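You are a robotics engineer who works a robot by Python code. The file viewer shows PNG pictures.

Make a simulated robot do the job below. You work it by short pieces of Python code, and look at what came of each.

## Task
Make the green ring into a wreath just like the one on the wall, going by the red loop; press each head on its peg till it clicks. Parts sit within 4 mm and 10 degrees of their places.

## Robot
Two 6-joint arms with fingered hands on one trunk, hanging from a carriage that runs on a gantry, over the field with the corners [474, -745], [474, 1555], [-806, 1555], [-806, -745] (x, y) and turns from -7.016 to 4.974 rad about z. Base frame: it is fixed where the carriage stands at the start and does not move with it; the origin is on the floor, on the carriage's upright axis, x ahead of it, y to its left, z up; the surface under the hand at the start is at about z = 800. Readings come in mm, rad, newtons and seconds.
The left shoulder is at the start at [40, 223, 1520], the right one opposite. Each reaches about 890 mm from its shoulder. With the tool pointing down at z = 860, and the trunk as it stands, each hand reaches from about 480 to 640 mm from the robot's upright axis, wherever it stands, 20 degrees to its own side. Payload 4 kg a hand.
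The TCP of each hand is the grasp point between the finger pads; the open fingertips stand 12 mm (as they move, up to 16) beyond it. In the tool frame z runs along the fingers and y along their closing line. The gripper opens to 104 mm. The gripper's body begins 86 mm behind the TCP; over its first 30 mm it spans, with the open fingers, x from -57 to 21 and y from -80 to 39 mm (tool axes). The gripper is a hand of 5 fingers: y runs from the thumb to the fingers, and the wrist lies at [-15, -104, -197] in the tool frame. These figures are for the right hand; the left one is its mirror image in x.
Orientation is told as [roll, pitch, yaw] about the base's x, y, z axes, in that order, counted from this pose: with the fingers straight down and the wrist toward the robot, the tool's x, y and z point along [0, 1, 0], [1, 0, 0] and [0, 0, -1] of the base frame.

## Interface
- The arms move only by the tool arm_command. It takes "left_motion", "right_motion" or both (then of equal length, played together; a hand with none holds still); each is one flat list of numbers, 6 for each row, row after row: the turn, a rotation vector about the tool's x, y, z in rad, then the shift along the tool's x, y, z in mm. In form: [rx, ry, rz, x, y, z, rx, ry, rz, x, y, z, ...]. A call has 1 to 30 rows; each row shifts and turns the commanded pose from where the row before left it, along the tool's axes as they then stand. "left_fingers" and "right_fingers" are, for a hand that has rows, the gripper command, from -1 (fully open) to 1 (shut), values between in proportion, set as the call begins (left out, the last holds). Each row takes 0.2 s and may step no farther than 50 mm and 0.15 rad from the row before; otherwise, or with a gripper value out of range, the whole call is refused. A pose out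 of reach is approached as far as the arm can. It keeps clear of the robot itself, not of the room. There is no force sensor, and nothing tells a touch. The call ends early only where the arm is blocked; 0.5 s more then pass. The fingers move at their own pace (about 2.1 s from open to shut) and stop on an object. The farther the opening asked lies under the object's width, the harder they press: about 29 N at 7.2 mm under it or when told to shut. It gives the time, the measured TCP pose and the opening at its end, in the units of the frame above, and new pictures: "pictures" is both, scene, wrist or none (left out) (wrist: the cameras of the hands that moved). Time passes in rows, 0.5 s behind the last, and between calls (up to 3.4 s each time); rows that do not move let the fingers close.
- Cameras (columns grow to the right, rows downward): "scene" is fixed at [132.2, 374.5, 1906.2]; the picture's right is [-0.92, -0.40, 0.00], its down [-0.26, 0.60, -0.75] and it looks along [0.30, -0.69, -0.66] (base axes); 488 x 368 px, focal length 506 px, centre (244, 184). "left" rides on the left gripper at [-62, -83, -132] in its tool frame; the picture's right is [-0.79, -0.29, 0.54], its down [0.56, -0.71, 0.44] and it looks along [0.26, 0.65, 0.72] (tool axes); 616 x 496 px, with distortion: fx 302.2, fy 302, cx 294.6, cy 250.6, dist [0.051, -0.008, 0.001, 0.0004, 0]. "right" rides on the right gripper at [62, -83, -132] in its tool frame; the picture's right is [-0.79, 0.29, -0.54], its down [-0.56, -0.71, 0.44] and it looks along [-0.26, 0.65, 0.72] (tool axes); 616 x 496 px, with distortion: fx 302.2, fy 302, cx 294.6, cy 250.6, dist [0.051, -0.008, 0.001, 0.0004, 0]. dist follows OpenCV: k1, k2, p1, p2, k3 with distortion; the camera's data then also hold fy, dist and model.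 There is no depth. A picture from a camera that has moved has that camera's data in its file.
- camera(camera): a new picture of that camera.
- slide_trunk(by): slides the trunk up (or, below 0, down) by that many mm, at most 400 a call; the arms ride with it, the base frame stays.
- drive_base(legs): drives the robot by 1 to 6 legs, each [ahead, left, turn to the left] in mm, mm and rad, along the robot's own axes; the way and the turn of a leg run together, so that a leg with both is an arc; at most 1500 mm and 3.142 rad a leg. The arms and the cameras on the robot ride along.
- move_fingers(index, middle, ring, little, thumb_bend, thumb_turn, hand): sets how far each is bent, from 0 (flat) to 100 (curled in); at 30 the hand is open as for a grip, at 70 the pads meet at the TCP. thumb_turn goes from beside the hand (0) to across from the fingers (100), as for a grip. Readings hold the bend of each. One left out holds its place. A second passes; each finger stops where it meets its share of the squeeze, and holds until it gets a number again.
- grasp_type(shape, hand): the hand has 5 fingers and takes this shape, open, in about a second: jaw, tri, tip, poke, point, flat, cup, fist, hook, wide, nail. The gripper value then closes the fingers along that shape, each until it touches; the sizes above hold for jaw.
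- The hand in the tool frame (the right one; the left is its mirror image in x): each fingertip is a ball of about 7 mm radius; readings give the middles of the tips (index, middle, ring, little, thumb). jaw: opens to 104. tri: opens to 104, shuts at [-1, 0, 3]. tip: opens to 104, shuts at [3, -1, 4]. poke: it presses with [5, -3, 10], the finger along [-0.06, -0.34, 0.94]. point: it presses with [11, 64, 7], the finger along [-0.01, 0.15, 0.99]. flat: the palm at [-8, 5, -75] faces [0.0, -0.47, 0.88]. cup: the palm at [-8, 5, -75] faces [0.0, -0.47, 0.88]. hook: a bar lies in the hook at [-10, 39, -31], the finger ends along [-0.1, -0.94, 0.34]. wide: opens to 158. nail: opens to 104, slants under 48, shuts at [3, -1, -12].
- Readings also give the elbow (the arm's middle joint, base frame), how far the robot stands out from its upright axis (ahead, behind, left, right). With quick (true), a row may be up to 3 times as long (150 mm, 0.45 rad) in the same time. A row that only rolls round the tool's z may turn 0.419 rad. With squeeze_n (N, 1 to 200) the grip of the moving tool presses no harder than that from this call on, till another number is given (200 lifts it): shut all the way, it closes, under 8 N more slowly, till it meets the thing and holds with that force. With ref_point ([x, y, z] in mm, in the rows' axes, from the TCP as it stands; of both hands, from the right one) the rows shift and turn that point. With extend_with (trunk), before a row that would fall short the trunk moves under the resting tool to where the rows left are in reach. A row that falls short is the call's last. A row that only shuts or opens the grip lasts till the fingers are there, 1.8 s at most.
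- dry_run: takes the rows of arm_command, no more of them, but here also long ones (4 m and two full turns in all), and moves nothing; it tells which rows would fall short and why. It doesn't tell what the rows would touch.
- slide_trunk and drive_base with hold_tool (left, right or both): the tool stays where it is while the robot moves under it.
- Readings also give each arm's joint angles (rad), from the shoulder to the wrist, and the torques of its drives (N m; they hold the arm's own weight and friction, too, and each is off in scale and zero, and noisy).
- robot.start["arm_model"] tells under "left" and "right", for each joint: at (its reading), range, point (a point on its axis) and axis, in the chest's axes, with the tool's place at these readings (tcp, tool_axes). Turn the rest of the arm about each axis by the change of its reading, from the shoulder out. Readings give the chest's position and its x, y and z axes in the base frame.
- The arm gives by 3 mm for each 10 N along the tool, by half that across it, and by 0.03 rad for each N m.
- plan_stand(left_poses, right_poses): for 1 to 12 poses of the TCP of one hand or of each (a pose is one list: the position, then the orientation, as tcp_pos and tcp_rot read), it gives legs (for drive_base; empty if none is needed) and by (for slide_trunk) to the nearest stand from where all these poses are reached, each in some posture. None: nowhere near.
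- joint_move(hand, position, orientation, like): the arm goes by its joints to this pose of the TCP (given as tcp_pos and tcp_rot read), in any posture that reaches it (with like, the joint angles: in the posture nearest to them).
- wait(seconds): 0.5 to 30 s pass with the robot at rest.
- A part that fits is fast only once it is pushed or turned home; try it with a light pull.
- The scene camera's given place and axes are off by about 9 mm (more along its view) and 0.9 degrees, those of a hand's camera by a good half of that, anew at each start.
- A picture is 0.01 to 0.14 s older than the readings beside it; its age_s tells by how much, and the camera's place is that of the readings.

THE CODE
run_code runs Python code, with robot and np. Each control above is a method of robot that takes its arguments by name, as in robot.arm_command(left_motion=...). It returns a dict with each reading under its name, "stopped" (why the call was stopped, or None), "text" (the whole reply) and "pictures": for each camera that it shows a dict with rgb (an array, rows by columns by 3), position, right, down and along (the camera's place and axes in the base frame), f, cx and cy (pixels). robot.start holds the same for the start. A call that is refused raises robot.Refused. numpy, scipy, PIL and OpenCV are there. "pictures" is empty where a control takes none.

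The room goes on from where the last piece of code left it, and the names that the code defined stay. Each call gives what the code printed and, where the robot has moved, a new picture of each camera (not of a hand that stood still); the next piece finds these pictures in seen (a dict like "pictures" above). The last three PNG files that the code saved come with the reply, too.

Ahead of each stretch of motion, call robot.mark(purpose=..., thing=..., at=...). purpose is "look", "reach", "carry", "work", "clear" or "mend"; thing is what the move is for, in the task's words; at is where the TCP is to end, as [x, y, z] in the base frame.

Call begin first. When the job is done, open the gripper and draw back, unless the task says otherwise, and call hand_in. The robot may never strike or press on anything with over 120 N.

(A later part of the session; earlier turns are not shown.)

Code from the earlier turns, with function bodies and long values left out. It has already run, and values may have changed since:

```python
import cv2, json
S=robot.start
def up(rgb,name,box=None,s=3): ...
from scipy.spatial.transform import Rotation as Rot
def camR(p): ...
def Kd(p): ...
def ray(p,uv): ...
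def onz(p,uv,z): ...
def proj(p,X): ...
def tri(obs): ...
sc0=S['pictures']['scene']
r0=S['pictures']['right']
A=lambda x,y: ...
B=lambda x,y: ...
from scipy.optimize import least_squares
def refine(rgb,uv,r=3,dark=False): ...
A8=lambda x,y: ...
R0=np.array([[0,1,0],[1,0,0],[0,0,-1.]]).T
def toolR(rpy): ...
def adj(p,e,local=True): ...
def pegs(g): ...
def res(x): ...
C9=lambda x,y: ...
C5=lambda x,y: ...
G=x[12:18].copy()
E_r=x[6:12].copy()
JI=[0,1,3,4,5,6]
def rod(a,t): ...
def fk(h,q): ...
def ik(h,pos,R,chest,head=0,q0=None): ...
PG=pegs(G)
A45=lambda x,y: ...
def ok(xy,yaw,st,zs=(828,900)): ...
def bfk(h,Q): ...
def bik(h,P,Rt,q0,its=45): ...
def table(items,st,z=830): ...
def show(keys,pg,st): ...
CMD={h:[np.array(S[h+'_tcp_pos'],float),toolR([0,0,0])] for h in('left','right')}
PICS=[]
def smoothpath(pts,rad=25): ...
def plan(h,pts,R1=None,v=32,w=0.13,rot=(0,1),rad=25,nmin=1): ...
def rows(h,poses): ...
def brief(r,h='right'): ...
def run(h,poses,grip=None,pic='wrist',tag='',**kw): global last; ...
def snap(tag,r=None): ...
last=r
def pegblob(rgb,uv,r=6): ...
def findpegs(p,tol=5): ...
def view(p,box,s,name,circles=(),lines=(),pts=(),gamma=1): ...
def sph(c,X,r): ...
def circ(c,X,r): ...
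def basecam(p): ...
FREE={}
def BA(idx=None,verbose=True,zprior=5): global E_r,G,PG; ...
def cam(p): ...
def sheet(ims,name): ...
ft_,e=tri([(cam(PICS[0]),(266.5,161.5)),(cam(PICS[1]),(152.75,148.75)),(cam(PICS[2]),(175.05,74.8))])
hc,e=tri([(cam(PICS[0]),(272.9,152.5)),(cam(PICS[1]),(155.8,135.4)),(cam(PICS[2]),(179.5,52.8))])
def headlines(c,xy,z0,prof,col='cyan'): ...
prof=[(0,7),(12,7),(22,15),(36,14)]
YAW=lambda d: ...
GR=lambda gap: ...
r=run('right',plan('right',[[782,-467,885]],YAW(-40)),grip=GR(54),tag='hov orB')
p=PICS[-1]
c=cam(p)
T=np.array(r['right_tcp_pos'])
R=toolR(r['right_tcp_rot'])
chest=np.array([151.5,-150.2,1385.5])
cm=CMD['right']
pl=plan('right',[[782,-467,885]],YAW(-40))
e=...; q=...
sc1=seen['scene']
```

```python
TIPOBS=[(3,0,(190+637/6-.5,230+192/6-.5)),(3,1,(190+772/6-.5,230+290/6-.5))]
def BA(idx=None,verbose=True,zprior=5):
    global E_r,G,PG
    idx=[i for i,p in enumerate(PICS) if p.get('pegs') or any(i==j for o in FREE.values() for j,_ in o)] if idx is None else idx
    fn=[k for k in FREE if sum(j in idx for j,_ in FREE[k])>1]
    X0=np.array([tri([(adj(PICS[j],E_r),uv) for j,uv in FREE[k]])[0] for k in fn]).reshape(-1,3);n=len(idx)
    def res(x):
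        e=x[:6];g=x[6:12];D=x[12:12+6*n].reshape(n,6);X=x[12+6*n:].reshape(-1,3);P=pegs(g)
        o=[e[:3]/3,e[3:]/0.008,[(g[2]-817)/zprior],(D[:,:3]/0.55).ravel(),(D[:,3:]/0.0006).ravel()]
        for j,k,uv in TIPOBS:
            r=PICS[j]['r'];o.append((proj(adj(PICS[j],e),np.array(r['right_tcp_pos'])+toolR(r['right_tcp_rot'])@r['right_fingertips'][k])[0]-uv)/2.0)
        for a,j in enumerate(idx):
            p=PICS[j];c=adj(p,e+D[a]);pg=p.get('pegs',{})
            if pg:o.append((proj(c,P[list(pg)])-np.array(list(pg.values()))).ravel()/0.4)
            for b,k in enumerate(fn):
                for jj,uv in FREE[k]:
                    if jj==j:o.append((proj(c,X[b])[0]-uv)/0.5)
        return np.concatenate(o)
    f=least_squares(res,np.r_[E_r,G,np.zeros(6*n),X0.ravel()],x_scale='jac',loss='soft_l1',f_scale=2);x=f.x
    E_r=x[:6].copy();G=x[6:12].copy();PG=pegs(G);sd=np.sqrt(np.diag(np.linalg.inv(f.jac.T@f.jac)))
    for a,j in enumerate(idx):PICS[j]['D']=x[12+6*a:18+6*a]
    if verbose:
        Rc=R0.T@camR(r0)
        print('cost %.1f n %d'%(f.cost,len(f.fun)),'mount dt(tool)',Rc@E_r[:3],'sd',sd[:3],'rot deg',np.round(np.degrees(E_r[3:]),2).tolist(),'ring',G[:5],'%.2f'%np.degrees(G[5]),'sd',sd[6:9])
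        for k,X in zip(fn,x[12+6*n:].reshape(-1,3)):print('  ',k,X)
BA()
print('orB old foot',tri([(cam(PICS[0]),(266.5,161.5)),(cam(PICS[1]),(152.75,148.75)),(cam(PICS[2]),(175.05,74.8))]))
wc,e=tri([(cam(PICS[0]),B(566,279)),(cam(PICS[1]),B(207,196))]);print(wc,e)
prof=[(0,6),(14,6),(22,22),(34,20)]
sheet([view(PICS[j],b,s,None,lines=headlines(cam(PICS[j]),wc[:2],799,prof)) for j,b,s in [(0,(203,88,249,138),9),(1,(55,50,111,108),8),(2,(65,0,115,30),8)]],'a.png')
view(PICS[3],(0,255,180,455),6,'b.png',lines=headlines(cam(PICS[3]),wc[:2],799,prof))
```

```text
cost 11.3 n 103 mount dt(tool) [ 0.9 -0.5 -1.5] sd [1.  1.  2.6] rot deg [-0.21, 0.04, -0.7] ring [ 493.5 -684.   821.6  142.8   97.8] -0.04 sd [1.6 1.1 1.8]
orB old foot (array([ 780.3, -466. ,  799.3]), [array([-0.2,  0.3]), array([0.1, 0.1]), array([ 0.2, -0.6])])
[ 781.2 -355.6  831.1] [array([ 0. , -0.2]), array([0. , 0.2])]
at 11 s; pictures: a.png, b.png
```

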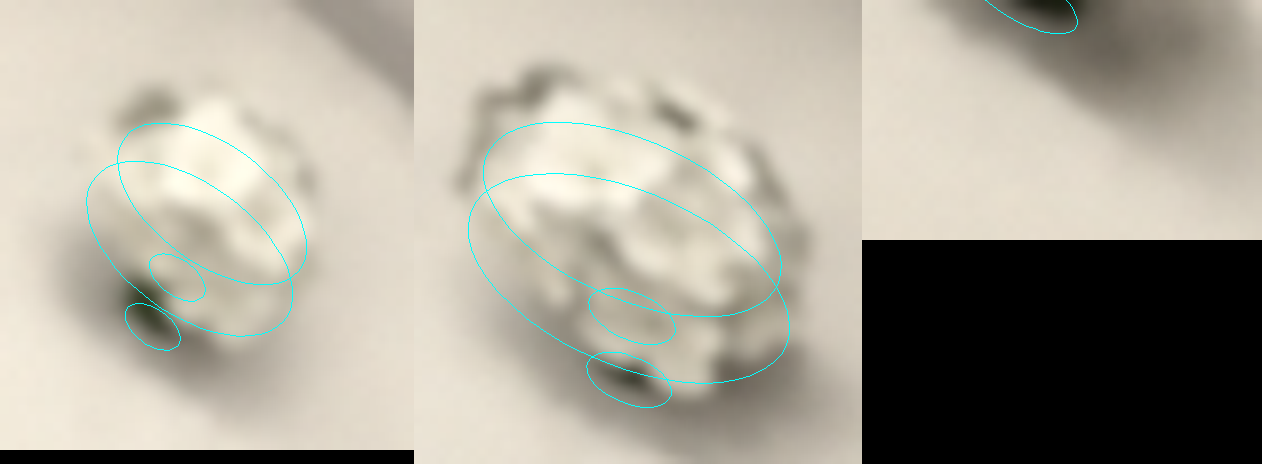

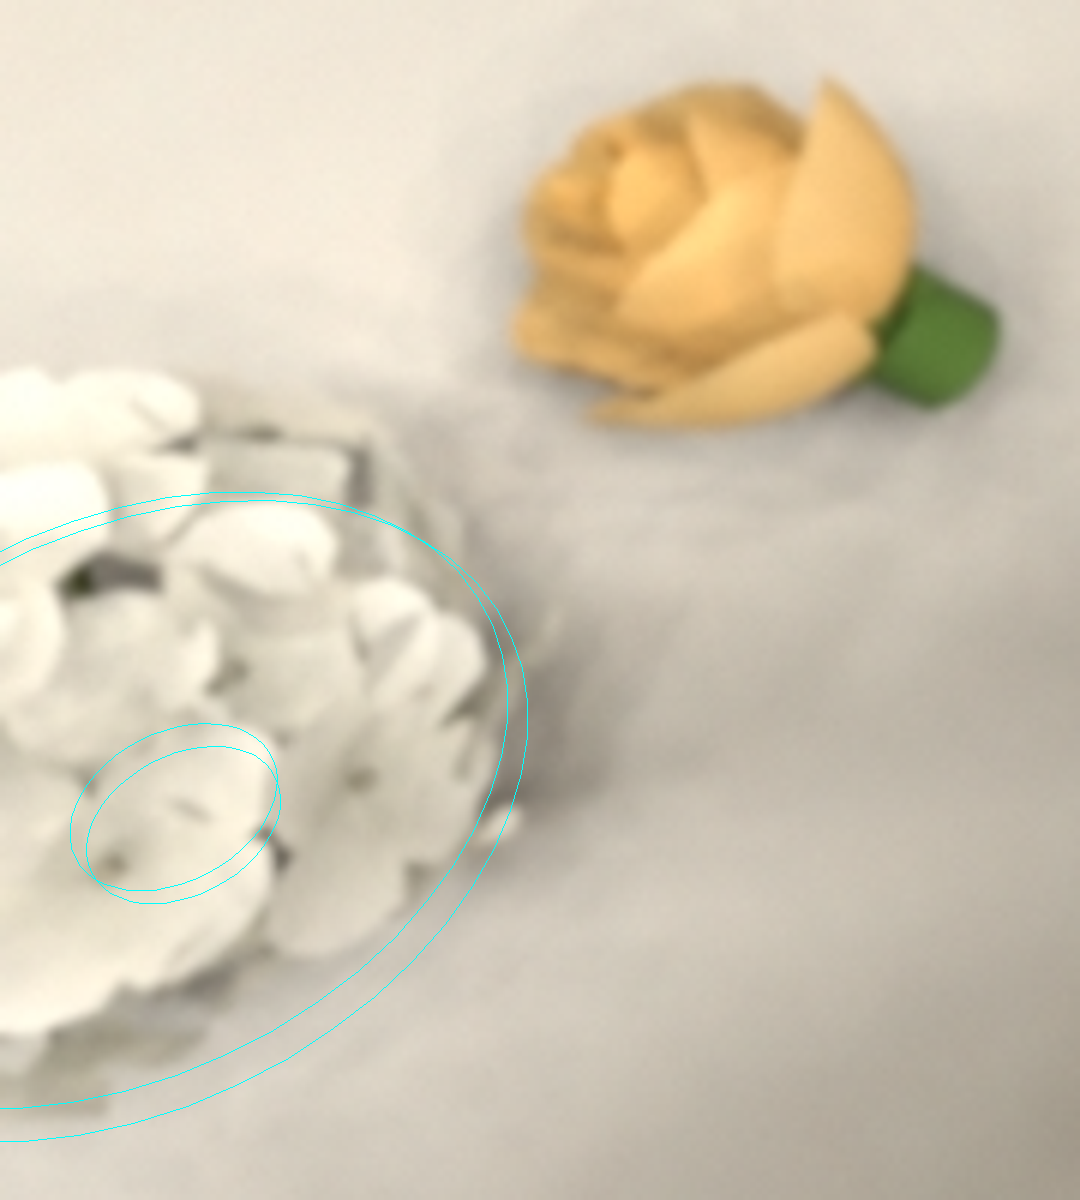

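```python
robot.mark(purpose='reach',thing='white head',at=[786,-355,828])
pl=plan('right',[[784,-410,905],[786,-355,888]],YAW(22),rad=40);print(len(pl));print(robot.dry_run(right_motion=rows('right',pl))['text'][:60])
r=run('right',pl,grip=GR(62),tag='hov whL');print(r['right_fingertips'],r['right_joint angles'],r['right_elbow'])
p=PICS[-1];print(findpegs(p,10))
c=cam(p);T=np.array(r['right_tcp_pos']);R=toolR(r['right_tcp_rot'])
view(p,(170,220,370,420),6,'a.png',lines=headlines(c,(786,-355),800,prof)+[(sph(c,np.array([786,-355,828.]),22),'red')])
```

```text
11
every row is in reach
right fingertips at the last pose, as 
t 13.6 stop None tcp [ 784.2 -354.5  887.2] meas-cmd [-1.8  0.5 -0.8] drot(deg) [-0.1  0.2  0. ] gap 61.1
[[8.6, 38.4, 4.1], [-9.6, 38.6, 4.0], [-26.2, -7.9, -55.8], [-41.5, -9.8, -60.8], [0.0, -39.6, 2.9]] [0.497, -0.054, 0.0, 1.175, 0.195, -1.077, -0.414] [380.0, -355.0, 1096.6]
{}
at 14 s; pictures: scene, right, a.png
```

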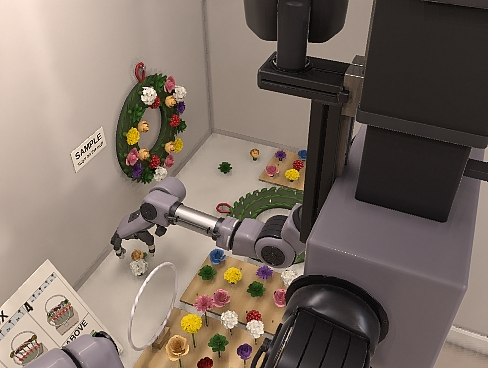

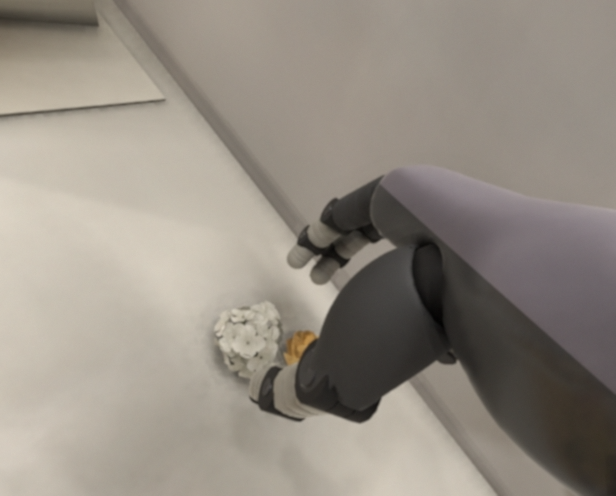

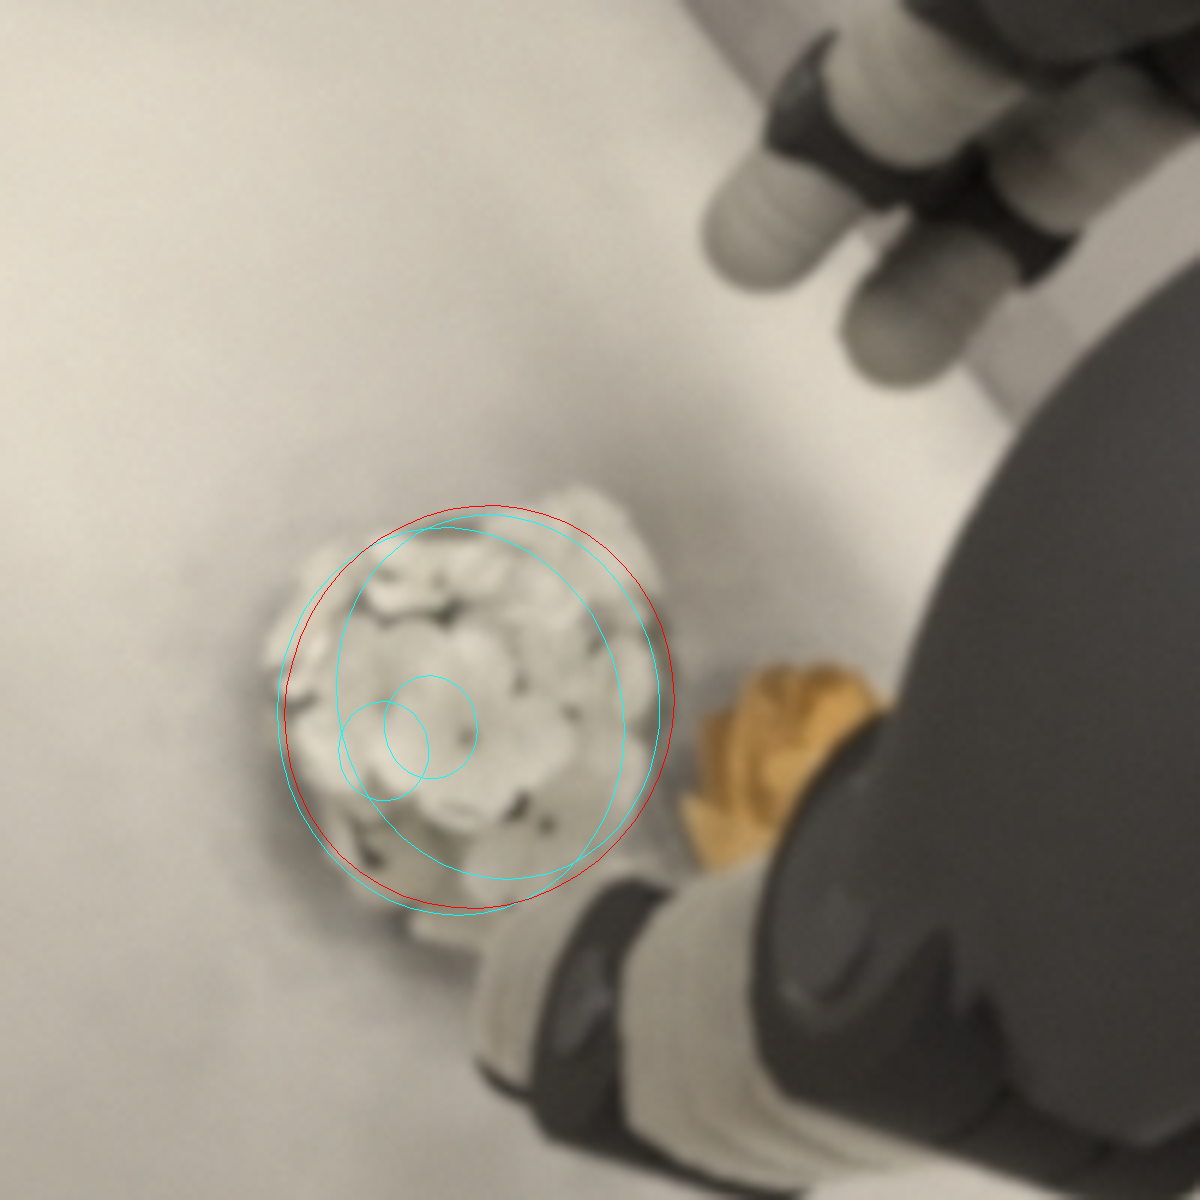

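```python
print(onz(cam(PICS[0]),(203+145/9-.5,88+308/9-.5),800),onz(cam(PICS[1]),(55+214/8-.5,50+368/8-.5),800))
OFF=np.array([-1.6,0.3,-0.3])
tgt=np.array([785.5,-354.7,830.5])+YAW(22)@[0,0.4,0]
r=run('right',plan('right',[tgt-OFF],v=20),tag='at whL')
p=PICS[-1];c=cam(p);T=np.array(r['right_tcp_pos']);R=toolR(r['right_tcp_rot'])
view(p,(200,210,400,430),5,'a.png',lines=headlines(c,(785.5,-354.7),800,prof)+[(sph(c,np.array([785.5,-354.7,828.]),22),'red')])
```

```text
[[ 783.3 -352.2  800. ]] [[ 782.4 -354.4  800. ]]
t 14.8 stop None tcp [ 786.  -354.9  829.8] meas-cmd [-1.5 -0.  -1. ] drot(deg) [-0.1  0.3 -0.2] gap 61.1
at 15 s; pictures: scene, right, a.png
```

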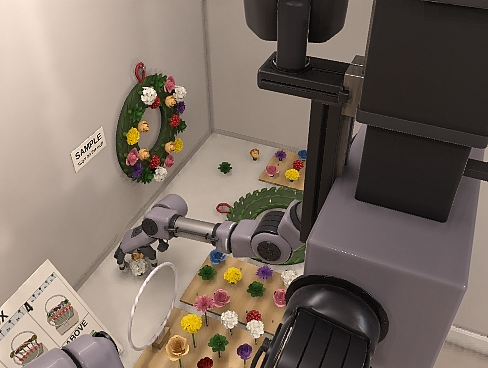

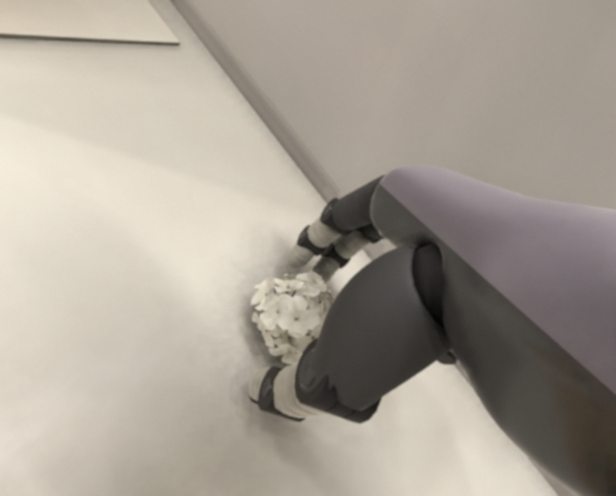

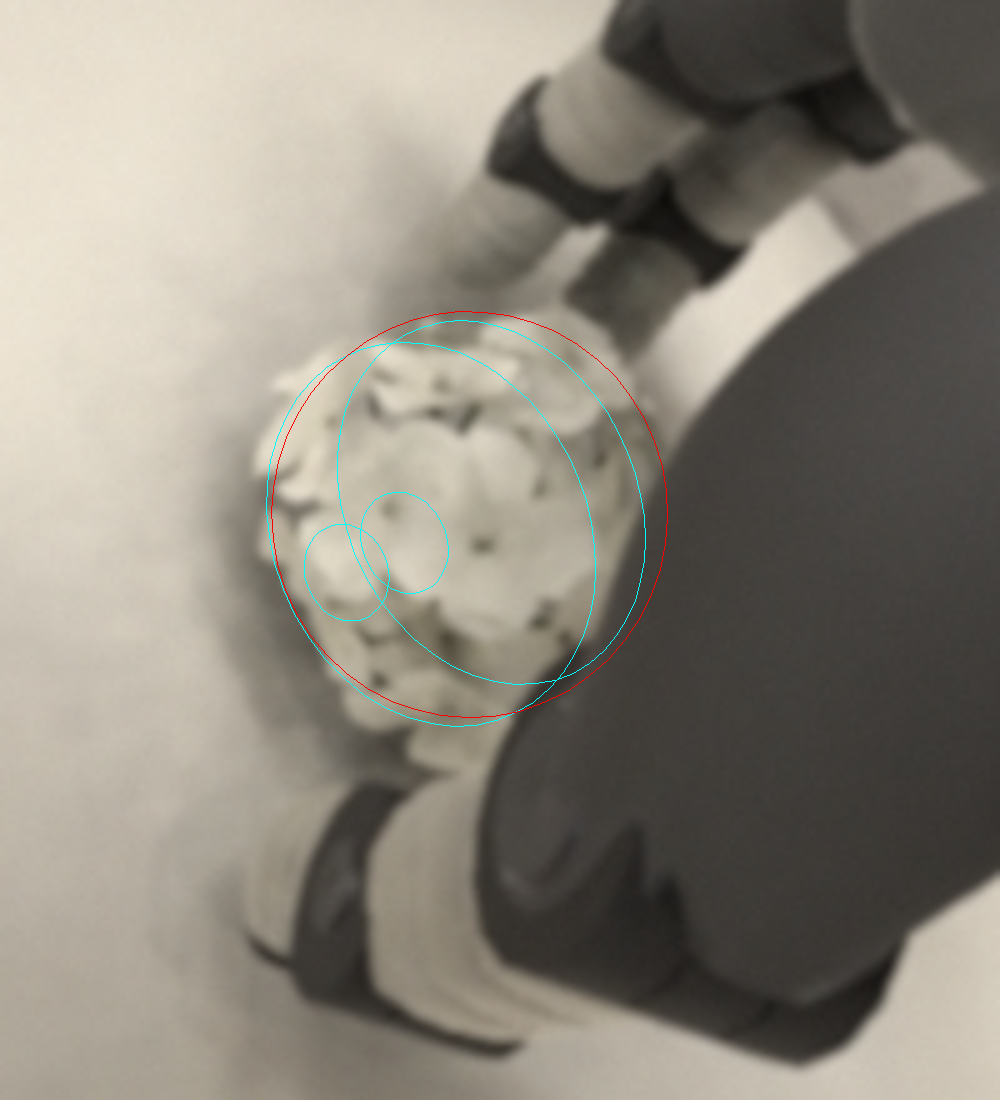

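```python
p0=CMD['right'][0]+[-1.5,0.7,0]
r=run('right',[(p0,CMD['right'][1])]*8,grip=1,squeeze_n=6,tag='close whL');print(r['right_fingertips'],r['right_bend'],r['right_joint torques'])
p=PICS[-1]
sheet([view(PICS[-2],(230,220,360,430),5,None),view(p,(230,220,360,430),5,None)],'a.png')
```

```text
t 16.8 stop None tcp [ 783.4 -354.6  829.3] meas-cmd [-2.6 -0.4 -1.5] drot(deg) [-0.2  0.2 -0.2] gap 42.6
[[7.7, 27.7, 4.0], [-10.6, 28.1, 3.7], [-27.2, -7.1, -62.5], [-41.3, -9.2, -67.0], [-0.6, -31.1, 3.0]] [54.0, 54.0, 100.0, 100.0, 53.0, 100.0] [12.93, -0.46, 0.7, 8.42, -0.47, 0.53, -0.04]
at 17 s; pictures: scene, right, a.png
```

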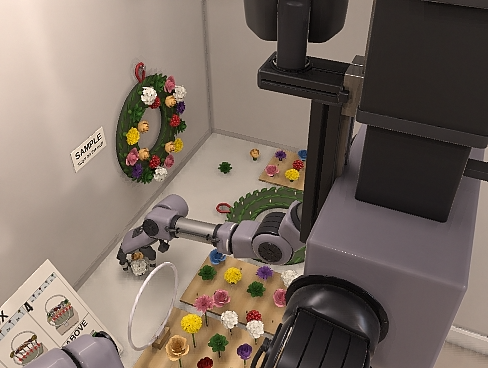

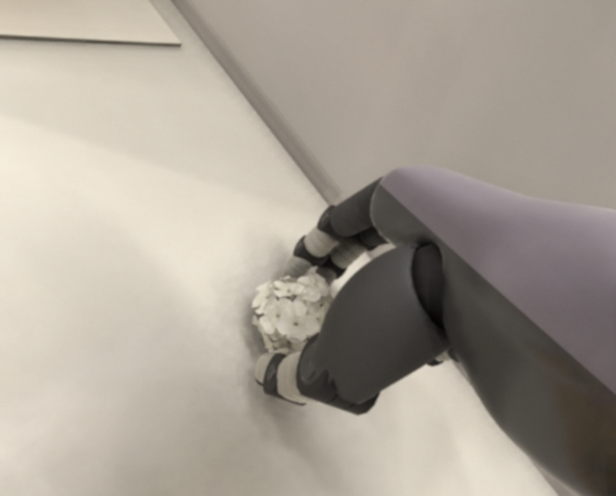

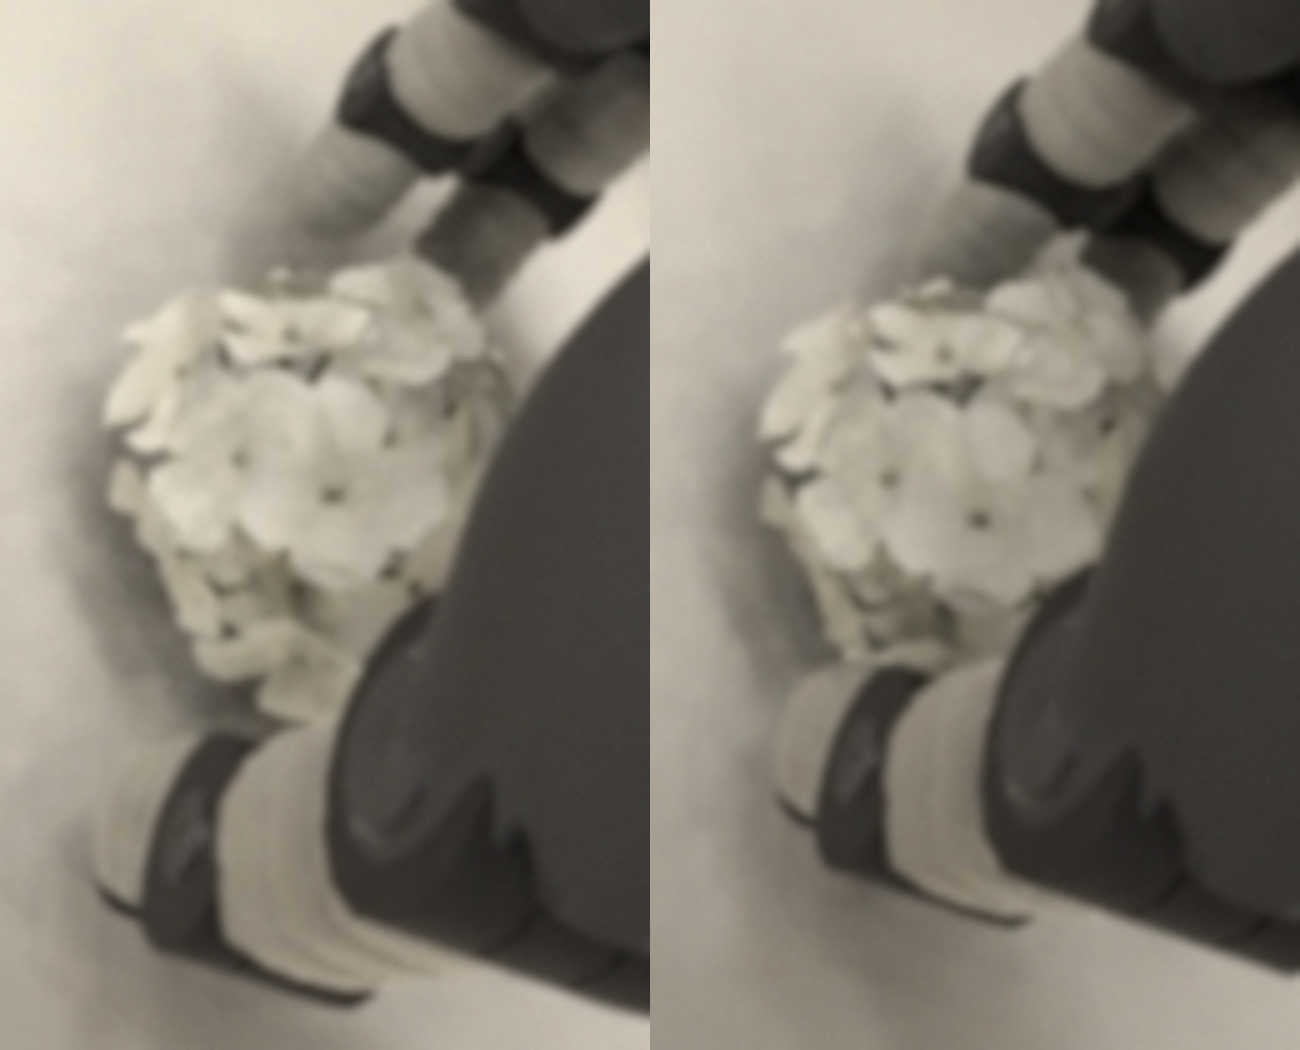

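```python
def hp(rgb,s=4):
    g=np.log(rgb.astype(np.float32).mean(2)+8);g=cv2.GaussianBlur(g,(0,0),0.7)-cv2.GaussianBlur(g,(0,0),s);return g
def match(pa,pb,uv,guess,w=6,sr=9,scale=1.0,Aff=None):
    a=hp(pa['rgb']);b=hp(pb['rgb']);out=[]
    for k,(q,g) in enumerate(zip(uv,guess)):
        M=(np.eye(2)/scale) if Aff is None else Aff[k]
        yy,xx=np.mgrid[-w:w+1,-w:w+1].astype(np.float32)
        t=cv2.remap(a,(q[0]+M[0,0]*xx+M[0,1]*yy).astype(np.float32),(q[1]+M[1,0]*xx+M[1,1]*yy).astype(np.float32),cv2.INTER_CUBIC)
        gi=np.round(g).astype(int);S_=cv2.getRectSubPix(b,(2*(w+sr)+1,)*2,(float(gi[0]),float(gi[1])))
        cc=cv2.matchTemplate(S_,t,cv2.TM_CCOEFF_NORMED);j,i=np.unravel_index(cc.argmax(),cc.shape)
        if 0<i<2*sr and 0<j<2*sr:
            f=lambda m,z,p_:0.5*(m-p_)/(m-2*z+p_)
            out.append([gi[0]+i-sr+f(cc[j,i-1],cc[j,i],cc[j,i+1]),gi[1]+j-sr+f(cc[j-1,i],cc[j,i],cc[j+1,i]),cc[j,i]])
        else:out.append([g[0],g[1],0])
    return np.array(out)
def onsph(c,uv,C,r):
    d=ray(c,uv);o=c['position']-C;b=d@o;disc=b*b-(o@o-r*r);return c['position']+d*(-b-np.sqrt(np.clip(disc,0,None)))[:,None],disc>0
pa,pb,ph=PICS[5],PICS[6],PICS[4];C=np.array([784,-354,828.])
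g=hp(pa['rgb']);m=np.zeros(g.shape,np.uint8);cv2.fillPoly(m,[np.round(sph(cam(pa),C,19.5)).astype(np.int32)],1);m[cv2.dilate((pa['rgb'].mean(2)<80).astype(np.uint8),np.ones((11,11)))>0]=0
uv=cv2.goodFeaturesToTrack(g,40,0.02,5,mask=m,blockSize=5).reshape(-1,2)
X,_=onsph(cam(pa),uv,C,20)
mh=match(pa,ph,uv,proj(cam(ph),X),scale=np.linalg.norm(C-pa['position'])/np.linalg.norm(C-ph['position']),w=5,sr=6)
mb=match(pa,pb,uv,uv)
for q,a,b,x in zip(uv,mh,mb,X):
    Xt,e=tri([(cam(pa),q),(cam(ph),a[:2])]);print(q,'flow',b[:2]-q,'%.2f'%b[2],'| tri',Xt-C,'r %.1f'%np.linalg.norm(Xt-C),'%.2f'%a[2],e[0])
def fitrigid(ca,cb,X,uvb,C,zs=0.4):
    def res(x):
        Y=(X-C)@Rot.from_rotvec(x[3:]).as_matrix().T+C+x[:3]
        return np.r_[(proj(cb,Y)-uvb).ravel()/0.4,x[2]/zs,x[:2]/5,x[3:]/0.3]
    f=least_squares(res,np.zeros(6),loss='soft_l1');sd=np.sqrt(np.diag(np.linalg.inv(f.jac.T@f.jac)));return f.x,sd,f.cost
k=mb[:,2]>0.75;x,sd,co=fitrigid(cam(pa),cam(pb),X[k],mb[k,:2],C);print(k.sum(),co,x[:3],np.degrees(x[3:]),sd[:3],np.degrees(sd[3:]),'foot shift',x[:3]+np.cross(x[3:],[0,0,-28]))
```

```text
[256. 307.] flow [0.1 3.4] 0.92 | tri [-14.5  14.9  -1.9] r 20.9 0.83 [-0.3 -0.5]
[292. 295.] flow [-0.1  4.7] 0.95 | tri [-5.2  9.3 16.5] r 19.7 0.89 [-0.6 -1. ]
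[258. 313.] flow [-0.2  3.5] 0.93 | tri [-16.   12.1  -1.5] r 20.1 0.82 [-0.4 -0.7]
[307. 335.] flow [6.4 4.4] 0.54 | tri [-10.4 -10.8  13.1] r 19.9 0.72 [-0.4 -1. ]
[295. 291.] flow [-0.2  4.6] 0.94 | tri [-2.5  9.9 17. ] r 19.8 0.89 [-0.6 -1. ]
[286. 331.] flow [-1.2  5. ] 0.95 | tri [-15.6  -2.8   8.5] r 18.0 0.90 [-0.4 -1. ]
[310. 331.] flow [6.  4.1] 0.63 | tri [ -7.4 -10.7  13. ] r 18.4 0.72 [-0.4 -1. ]
[296. 319.] flow [-0.7  5.1] 0.97 | tri [-8.1 -1.9 10.7] r 13.5 0.93 [-0.4 -0.9]
[274. 338.] flow [-1.5  3.3] 0.87 | tri [-17.2  -3.   -1.8] r 17.5 0.75 [-0.4 -1.1]
[286. 292.] flow [0.3 4.7] 0.93 | tri [-5.1 12.1 13.9] r 19.1 0.76 [-0.5 -0.8]
[295. 278.] flow [1.4 3.2] 0.91 | tri [ 8.4 13.9 10.4] r 19.3 0.72 [-0.3 -0.5]
[287. 286.] flow [0.4 4.5] 0.90 | tri [ 1.  13.4  9.9] r 16.7 0.82 [-0.3 -0.4]
[277. 293.] flow [1.1 5. ] 0.75 | tri [-6.9 14.4  9.8] r 18.7 0.88 [-0.5 -0.9]
[274. 288.] flow [-0.   3.8] 0.67 | tri [-5.7 17.3  8.7] r 20.2 0.81 [-0.6 -0.9]
[319. 302.] flow [1.4 4.3] 0.88 | tri [ 8.2 -4.1 14.1] r 16.8 0.76 [-0.2 -0.4]
[308. 308.] flow [-0.7  5.6] 0.92 | tri [-3.3 -0.9 17.9] r 18.2 0.79 [-0.4 -0.9]
[277. 311.] flow [-0.2  4. ] 0.98 | tri [-9.8  6.9  4.3] r 12.7 0.90 [-0.5 -0.9]
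[260. 331.] flow [1.2 3.5] 0.90 | tri [-13.8   2.  -15.1] r 20.5 0.78 [0.  0.1]
[266. 330.] flow [0.9 4.8] 0.81 | tri [-17.    0.7  -4.2] r 17.5 0.56 [1.2 2.1]
[288. 347.] flow [-2.9  2.2] 0.52 | tri [-15.1 -11.1   0.2] r 18.7 0.81 [-0.4 -1.1]
[316. 298.] flow [1.1 4.2] 0.93 | tri [ 8.6 -1.4 13.8] r 16.3 0.70 [-0.4 -0.7]
[265. 294.] flow [0.7 2.9] 0.95 | tri [-7.8 17.3  2.1] r 19.1 0.87 [-0.3 -0.5]
[276. 326.] flow [-1.1  4.8] 0.89 | tri [-17.    2.    6.1] r 18.2 0.89 [-0.3 -0.8]
[304. 296.] flow [-0.3  5. ] 0.94 | tri [-1.1  4.9 18.5] r 19.2 0.77 [-0.4 -0.8]
[301. 283.] flow [0.8 3.9] 0.85 | tri [ 7.5 10.1 12.9] r 18.0 0.55 [-0.5 -0.8]
[297. 346.] flow [-3.   2.9] 0.91 | tri [-15.  -11.8   7.5] r 20.5 0.76 [-0.6 -2.1]
[261. 304.] flow [-0.1  3.5] 0.92 | tri [-12.7  14.7   0.8] r 19.4 0.90 [-0.3 -0.6]
[269. 334.] flow [-0.   3.9] 0.78 | tri [-18.4  -1.6  -2. ] r 18.5 0.67 [1.3 2.3]
[319. 316.] flow [-2.9  5.7] 0.82 | tri [-1.2 -8.2 18.2] r 20.0 0.00 [-0. -0.]
[317. 290.] flow [1.2 4.2] 0.94 | tri [ 9.4  2.2 17.5] r 20.0 0.84 [-0.5 -0.9]
[312. 303.] flow [-0.2  5.1] 0.90 | tri [ 7.2 -2.8 10.1] r 12.8 0.48 [-0.  -0.1]
[299. 299.] flow [-0.4  4.8] 0.97 | tri [-3.7  5.5 17.1] r 18.4 0.93 [-0.5 -1. ]
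[293. 303.] flow [-0.8  5.3] 0.92 | tri [-5.9  5.4 13.9] r 16.0 0.89 [-0.3 -0.6]
[308. 289.] flow [0.9 4.6] 0.90 | tri [ 4.5  6.  17.9] r 19.4 0.80 [-0.5 -0.9]
30 43.34289616491453 [-0.9 -0.1  0.6] [ 0.4 -3.7 -0.5] [0.4 0.2 0.6] [0.7 0.8 0.6] foot shift [1.  0.1 0.6]
at 17 s; pictures: none, as the robot has not moved
```

```python
foot=np.array([-1.0,0.9,29.5]);Rn=YAW(22)
tg=np.r_[PG[0,:2],0]-Rn@foot;tg[2]=876
robot.mark(purpose='carry',thing='white head',at=[float(tg[0]),float(tg[1]),847])
p0=CMD['right'][0]
r=run('right',plan('right',[[p0[0],p0[1],892],[*(tg-OFF)[:2]+[15,30],892],tg-OFF],Rn),grip=1,squeeze_n=18,tag='hov p0');print(r['right_fingertips'],r['right_bend'],r['right_joint torques'])
p=PICS[-1];print(findpegs(p,8))
c=cam(p);T=np.array(r['right_tcp_pos']);R=toolR(r['right_tcp_rot'])
sheet([view(PICS[-2],(220,220,360,430),5,None),view(p,(220,220,360,430),5,None,pts=[(q,'red') for q in proj(c,PG)])],'a.png')
```

```text
t 20.3 stop None tcp [ 632.4 -652.7  874.9] meas-cmd [-0.7 -0.7 -1.4] drot(deg) [-0.1  0.3 -0.2] gap 29.1
[[7.7, 17.5, 2.9], [-9.1, 17.5, 2.4], [-27.1, -3.9, -66.3], [-43.6, -7.4, -70.5], [0.3, -18.1, 0.8]] [63.0, 62.0, 100.0, 100.0, 58.0, 100.0] [7.52, 9.31, 0.79, 6.85, -0.45, 0.39, 0.0]
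{0: [0.9, -0.3], 1: [1.1, -0.0], 12: [1.2, -1.4], 13: [1.3, -0.5], 14: [1.4, -0.2], 20: [1.7, -0.4]}
at 20 s; pictures: scene, right, a.png
```

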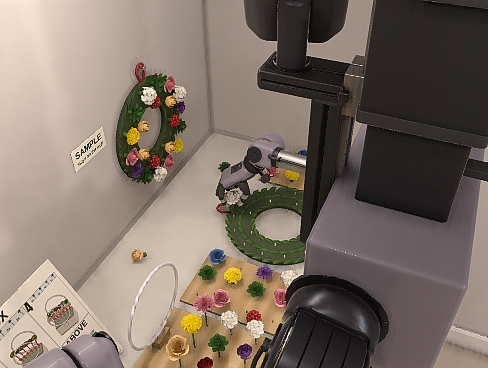

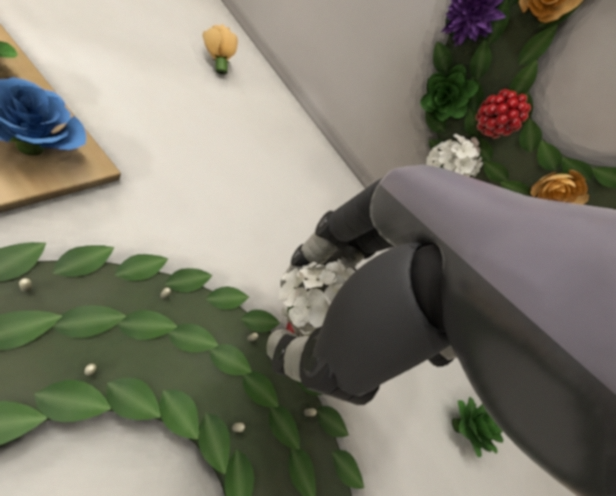

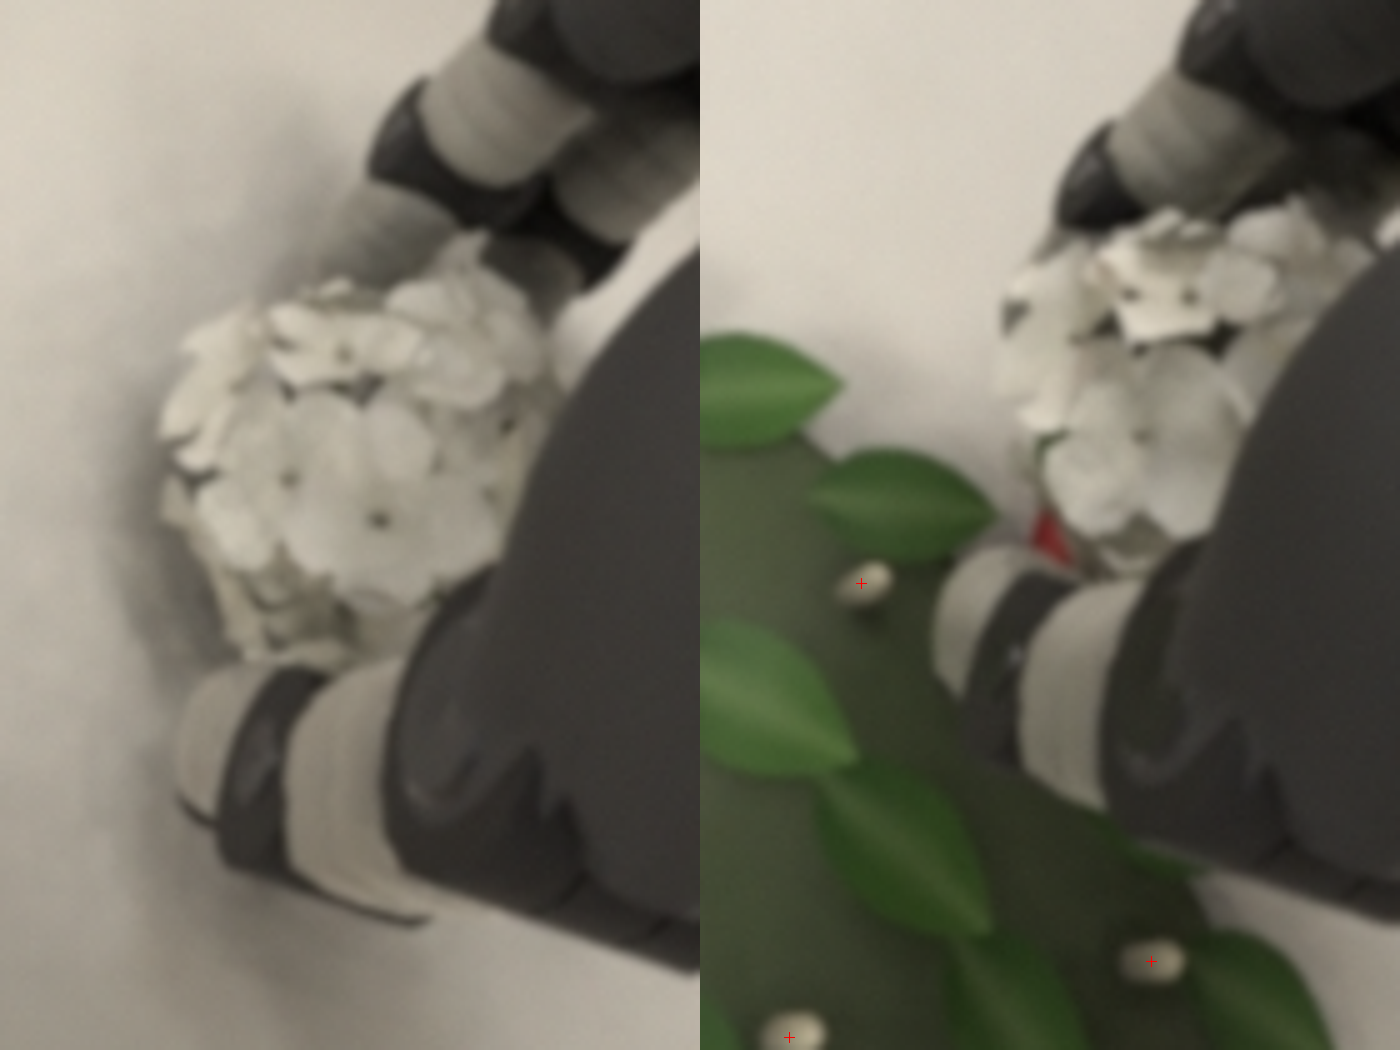

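```python
BA()
def toolcam(p=None):
    c=dict(r0);T=np.array(S['right_tcp_pos']);Rc=RC0;c['position']=TC0.copy();c['right'],c['down'],c['along']=Rc.T;return adj(c,E_r)
Ls=[(toolR(p['r']['right_tcp_rot']).T@(p['position']-np.array(p['r']['right_tcp_pos'])),toolR(p['r']['right_tcp_rot']).T@camR(p)) for p in PICS]
print([l[0] for l in Ls]);TC0=np.mean([l[0] for l in Ls],0);RC0=Rot.from_matrix([l[1] for l in Ls]).mean().as_matrix();print(TC0)
tc=toolcam()
# 3D marks on the bloom, from hover and at-grasp views
pa,pb,ph,pn=PICS[5],PICS[6],PICS[4],PICS[7]
D5=lambda x,y:np.array([220+x/5-.5,220+y/5-.5])
man=[((290,478),(445,437)),((344,353),(489,297)),((363,393),(515,343)),((273,357),(430,293)),((192,478),(348,437)),((235,393),(378,325)),((483,235),(595,203))]
ub=np.array([D5(*a) for a,b in man]);un=np.array([D5(*b) for a,b in man])
Cb=np.array([-1.3,-0.9,1.5])
ma=match(pb,pa,ub,ub-[0,4]);Xs,_=onsph(cam(pa),ma[:,:2],C,20)
mh=match(pa,ph,ma[:,:2],proj(cam(ph),Xs),scale=np.linalg.norm(C-pa['position'])/np.linalg.norm(C-ph['position']),w=5,sr=6)
Xw=np.array([tri([(cam(pa),a[:2]),(cam(ph),b[:2])])[0] for a,b in zip(ma,mh)]);dist=np.linalg.norm(Xw-cam(pa)['position'],axis=1)
Xb=tc['position']+ray(tc,ub)*dist[:,None];print(np.c_[Xb-Cb,np.linalg.norm(Xb-Cb,axis=1)],mh[:,2])
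def res(x):
    Y=(Xb-Cb)@Rot.from_rotvec(x[3:]).as_matrix().T+Cb+x[:3]
    return np.r_[(proj(tc,Y)-un).ravel()/0.7,(Cb+x[:3]-[-0.5,0,-20])/[1.5,3,8],x[3:]/0.4]
f=least_squares(res,np.r_[0,0,-20,0,0,0.],loss='soft_l1');x=f.x;sd=np.sqrt(np.diag(np.linalg.inv(f.jac.T@f.jac)))
print(f.cost,'centre',Cb+x[:3],'rot',np.degrees(x[3:]),sd[:3],np.degrees(sd[3:]));print(f.fun[:14].reshape(-1,2)*0.7)
print('foot',Cb+x[:3]+Rot.from_rotvec(x[3:]).apply(foot-Cb))
sheet([view(pb,(245,250,345,365),7,None,pts=[(q,'red') for q in ub]),view(pn,(265,240,365,355),7,None,pts=[(q,'red') for q in un])],'a.png')
view(seen['scene'],(205,150,285,230),12,'b.png')
```

```text
cost 14.0 n 121 mount dt(tool) [ 1.2 -0.6 -1.3] sd [0.9 0.9 2. ] rot deg [-0.17, 0.13, -0.73] ring [ 493.9 -684.   822.   142.7   97.7] -0.03 sd [1.3 0.9 1.6]
[array([  62.2,  -82.6, -131.1]), array([  63.4,  -81.7, -133.9]), array([  61.9,  -83.1, -132.4]), array([  61.9,  -83.7, -132.7]), array([  61.4,  -81.7, -131.7]), array([  61.9,  -84.6, -132.4]), array([  62.1,  -82.3, -133.9]), array([  63. ,  -82.5, -133.2])]
[  62.2  -82.8 -132.7]
[[ 11.6  -6.9  -3.1  13.9]
 [ 14.3   4.5 -10.9  18.5]
 [ 12.5  -1.4 -15.3  19.8]
 [ 20.3   1.1  -7.9  21.8]
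 [ 19.6 -10.    2.4  22.2]
 [ 20.8  -1.8  -2.8  21.1]
 [  7.2  22.4 -18.7  30.1]] [0.9 0.8 0.8 0.8 0.9 0.9 0. ]
19.75198885537716 centre [ -2.9  -3.6 -17.4] rot [18.1 13.9 -1. ] [1.9 2.8 3.3] [2.8 4.  1.8]
[[-0.9 -0.3]
 [ 0.7  0.9]
 [ 5.4 -2.1]
 [-0.2  1. ]
 [-2.  -1. ]
 [ 0.5  2.8]
 [-0.3 -0.4]]
foot [  4.1 -10.5   8.9]
at 20 s; pictures: a.png, b.png
```

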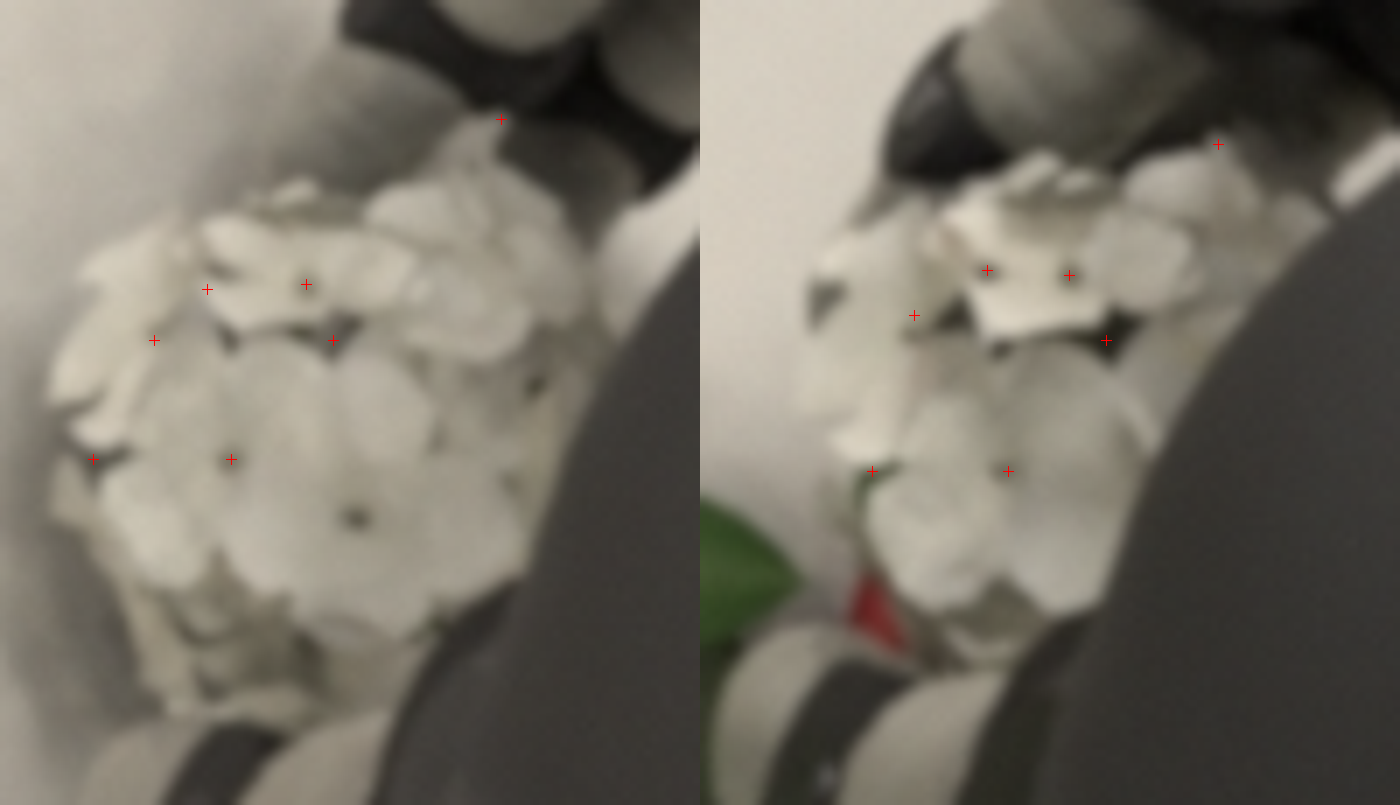

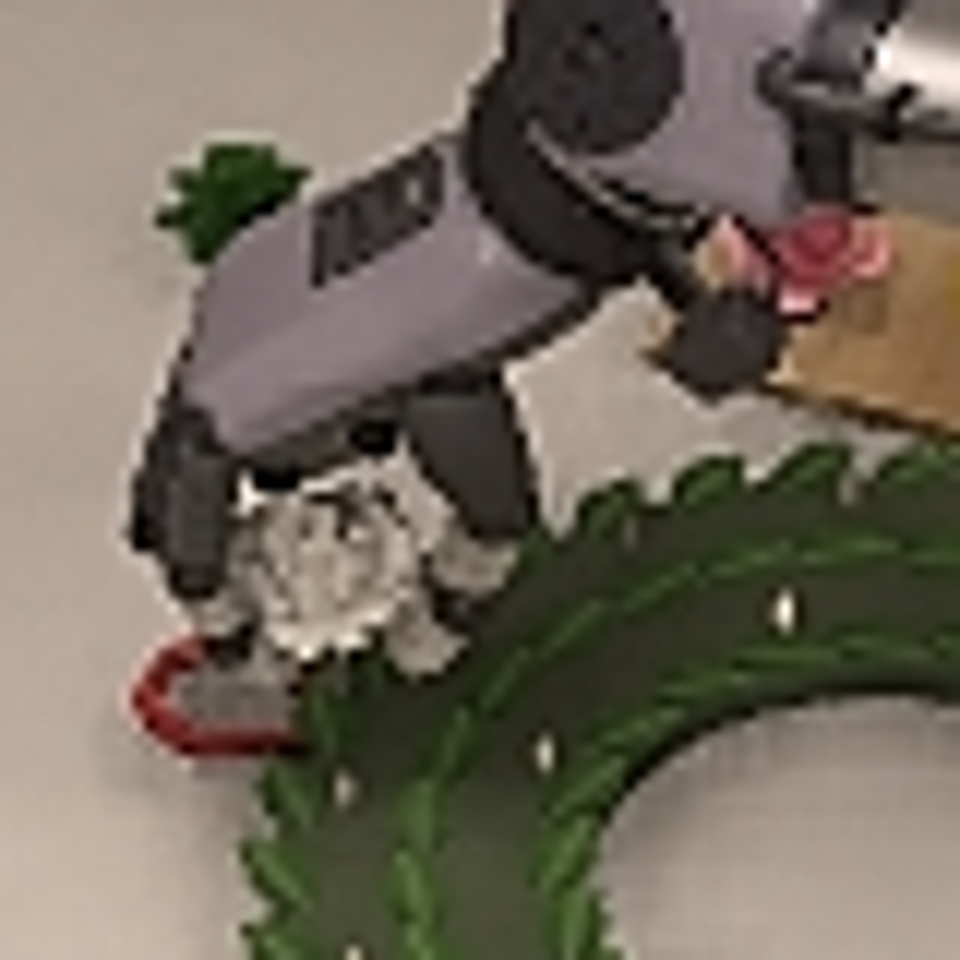

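```python
def ring3(c,X,ax,r):
    ax=np.array(ax,float)/np.linalg.norm(ax);a=np.cross(ax,[1,0.01,0]);a/=np.linalg.norm(a);b=np.cross(ax,a);t=np.linspace(0,2*np.pi,50)
    return proj(c,np.array(X)+r*(np.outer(np.cos(t),a)+np.outer(np.sin(t),b)))
Cn=Cb+x[:3];d=Rot.from_rotvec(x[3:]).apply(foot-Cb);d/=np.linalg.norm(d)
L=[(ring3(tc,Cn+28*d,d,6),'cyan'),(ring3(tc,Cn+16*d,d,6),'cyan'),(sph(tc,Cn,22),'red')]
sheet([view(pn,(250,250,330,360),9,None,gamma=0.55),view(pn,(250,250,330,360),9,None,lines=L,gamma=0.55)],'a.png')
print(robot.camera(camera='right')['text'][:300])
```

```text
taken
at 20 s; pictures: a.png
```

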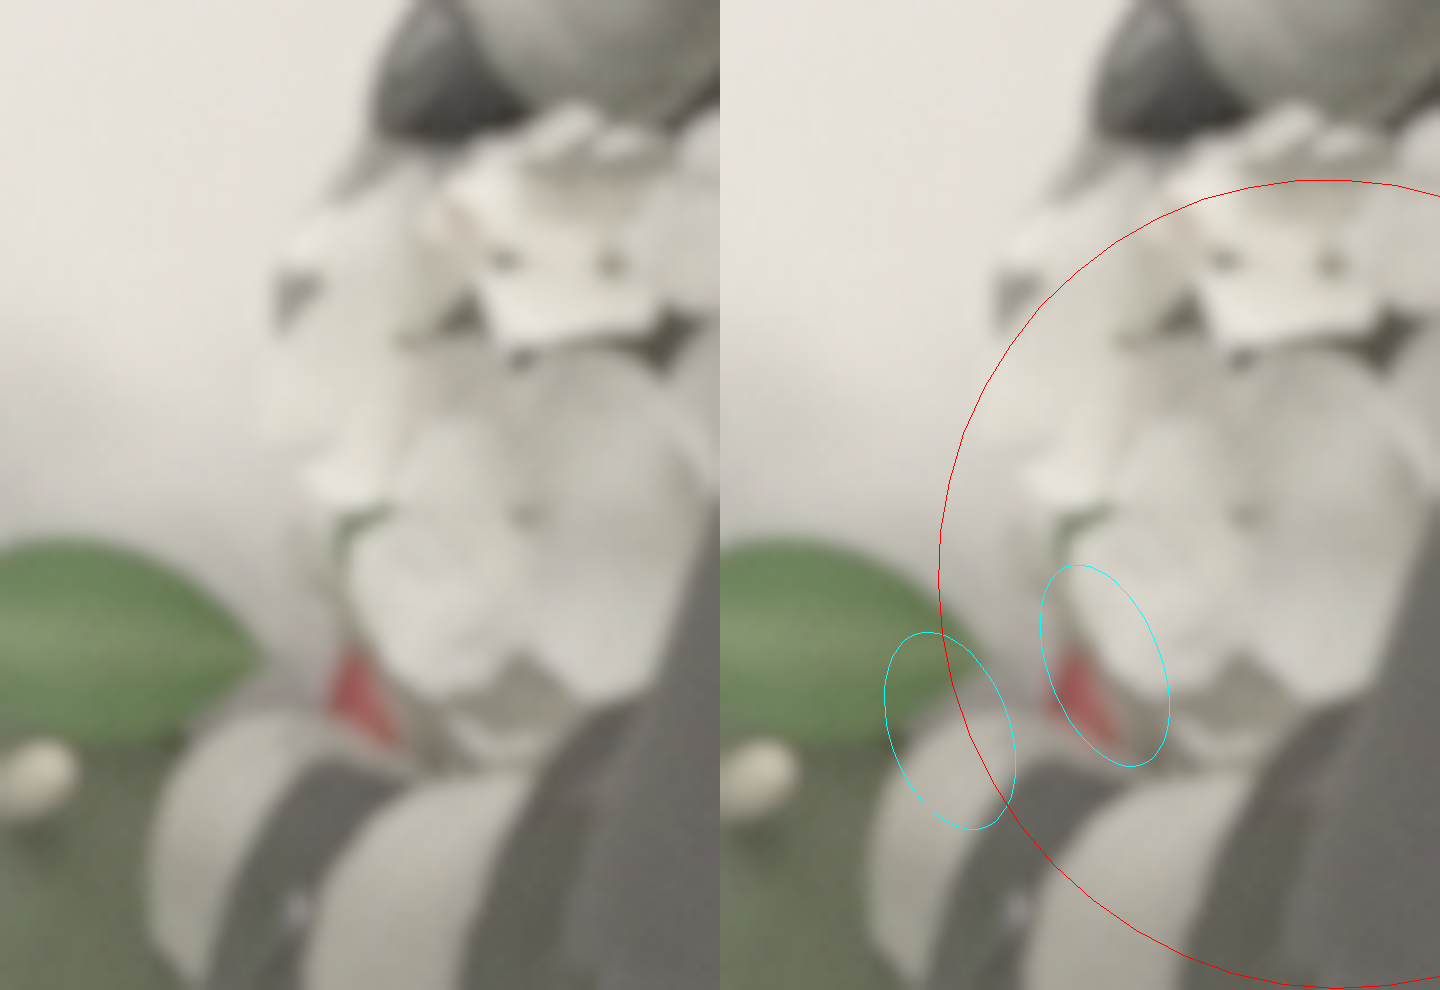

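```python
def cview(p,box,s,lo=60,hi=220):
    a=np.clip((p['rgb'].astype(float)-lo)/(hi-lo),0,1);q=dict(p,rgb=(a*255).astype(np.uint8));return view(q,box,s,None)
sheet([cview(PICS[4],(208,295,288,385),9),cview(PICS[5],(245,265,335,380),7)],'a.png')
sheet([cview(PICS[6],(245,260,335,360),8,50,210),cview(PICS[7],(272,250,362,350),8,40,200)],'b.png')
cview(PICS[3],(0,305,110,445),8,120,255).save('c.png')
```

```text
at 20 s; pictures: a.png, b.png, c.png
```

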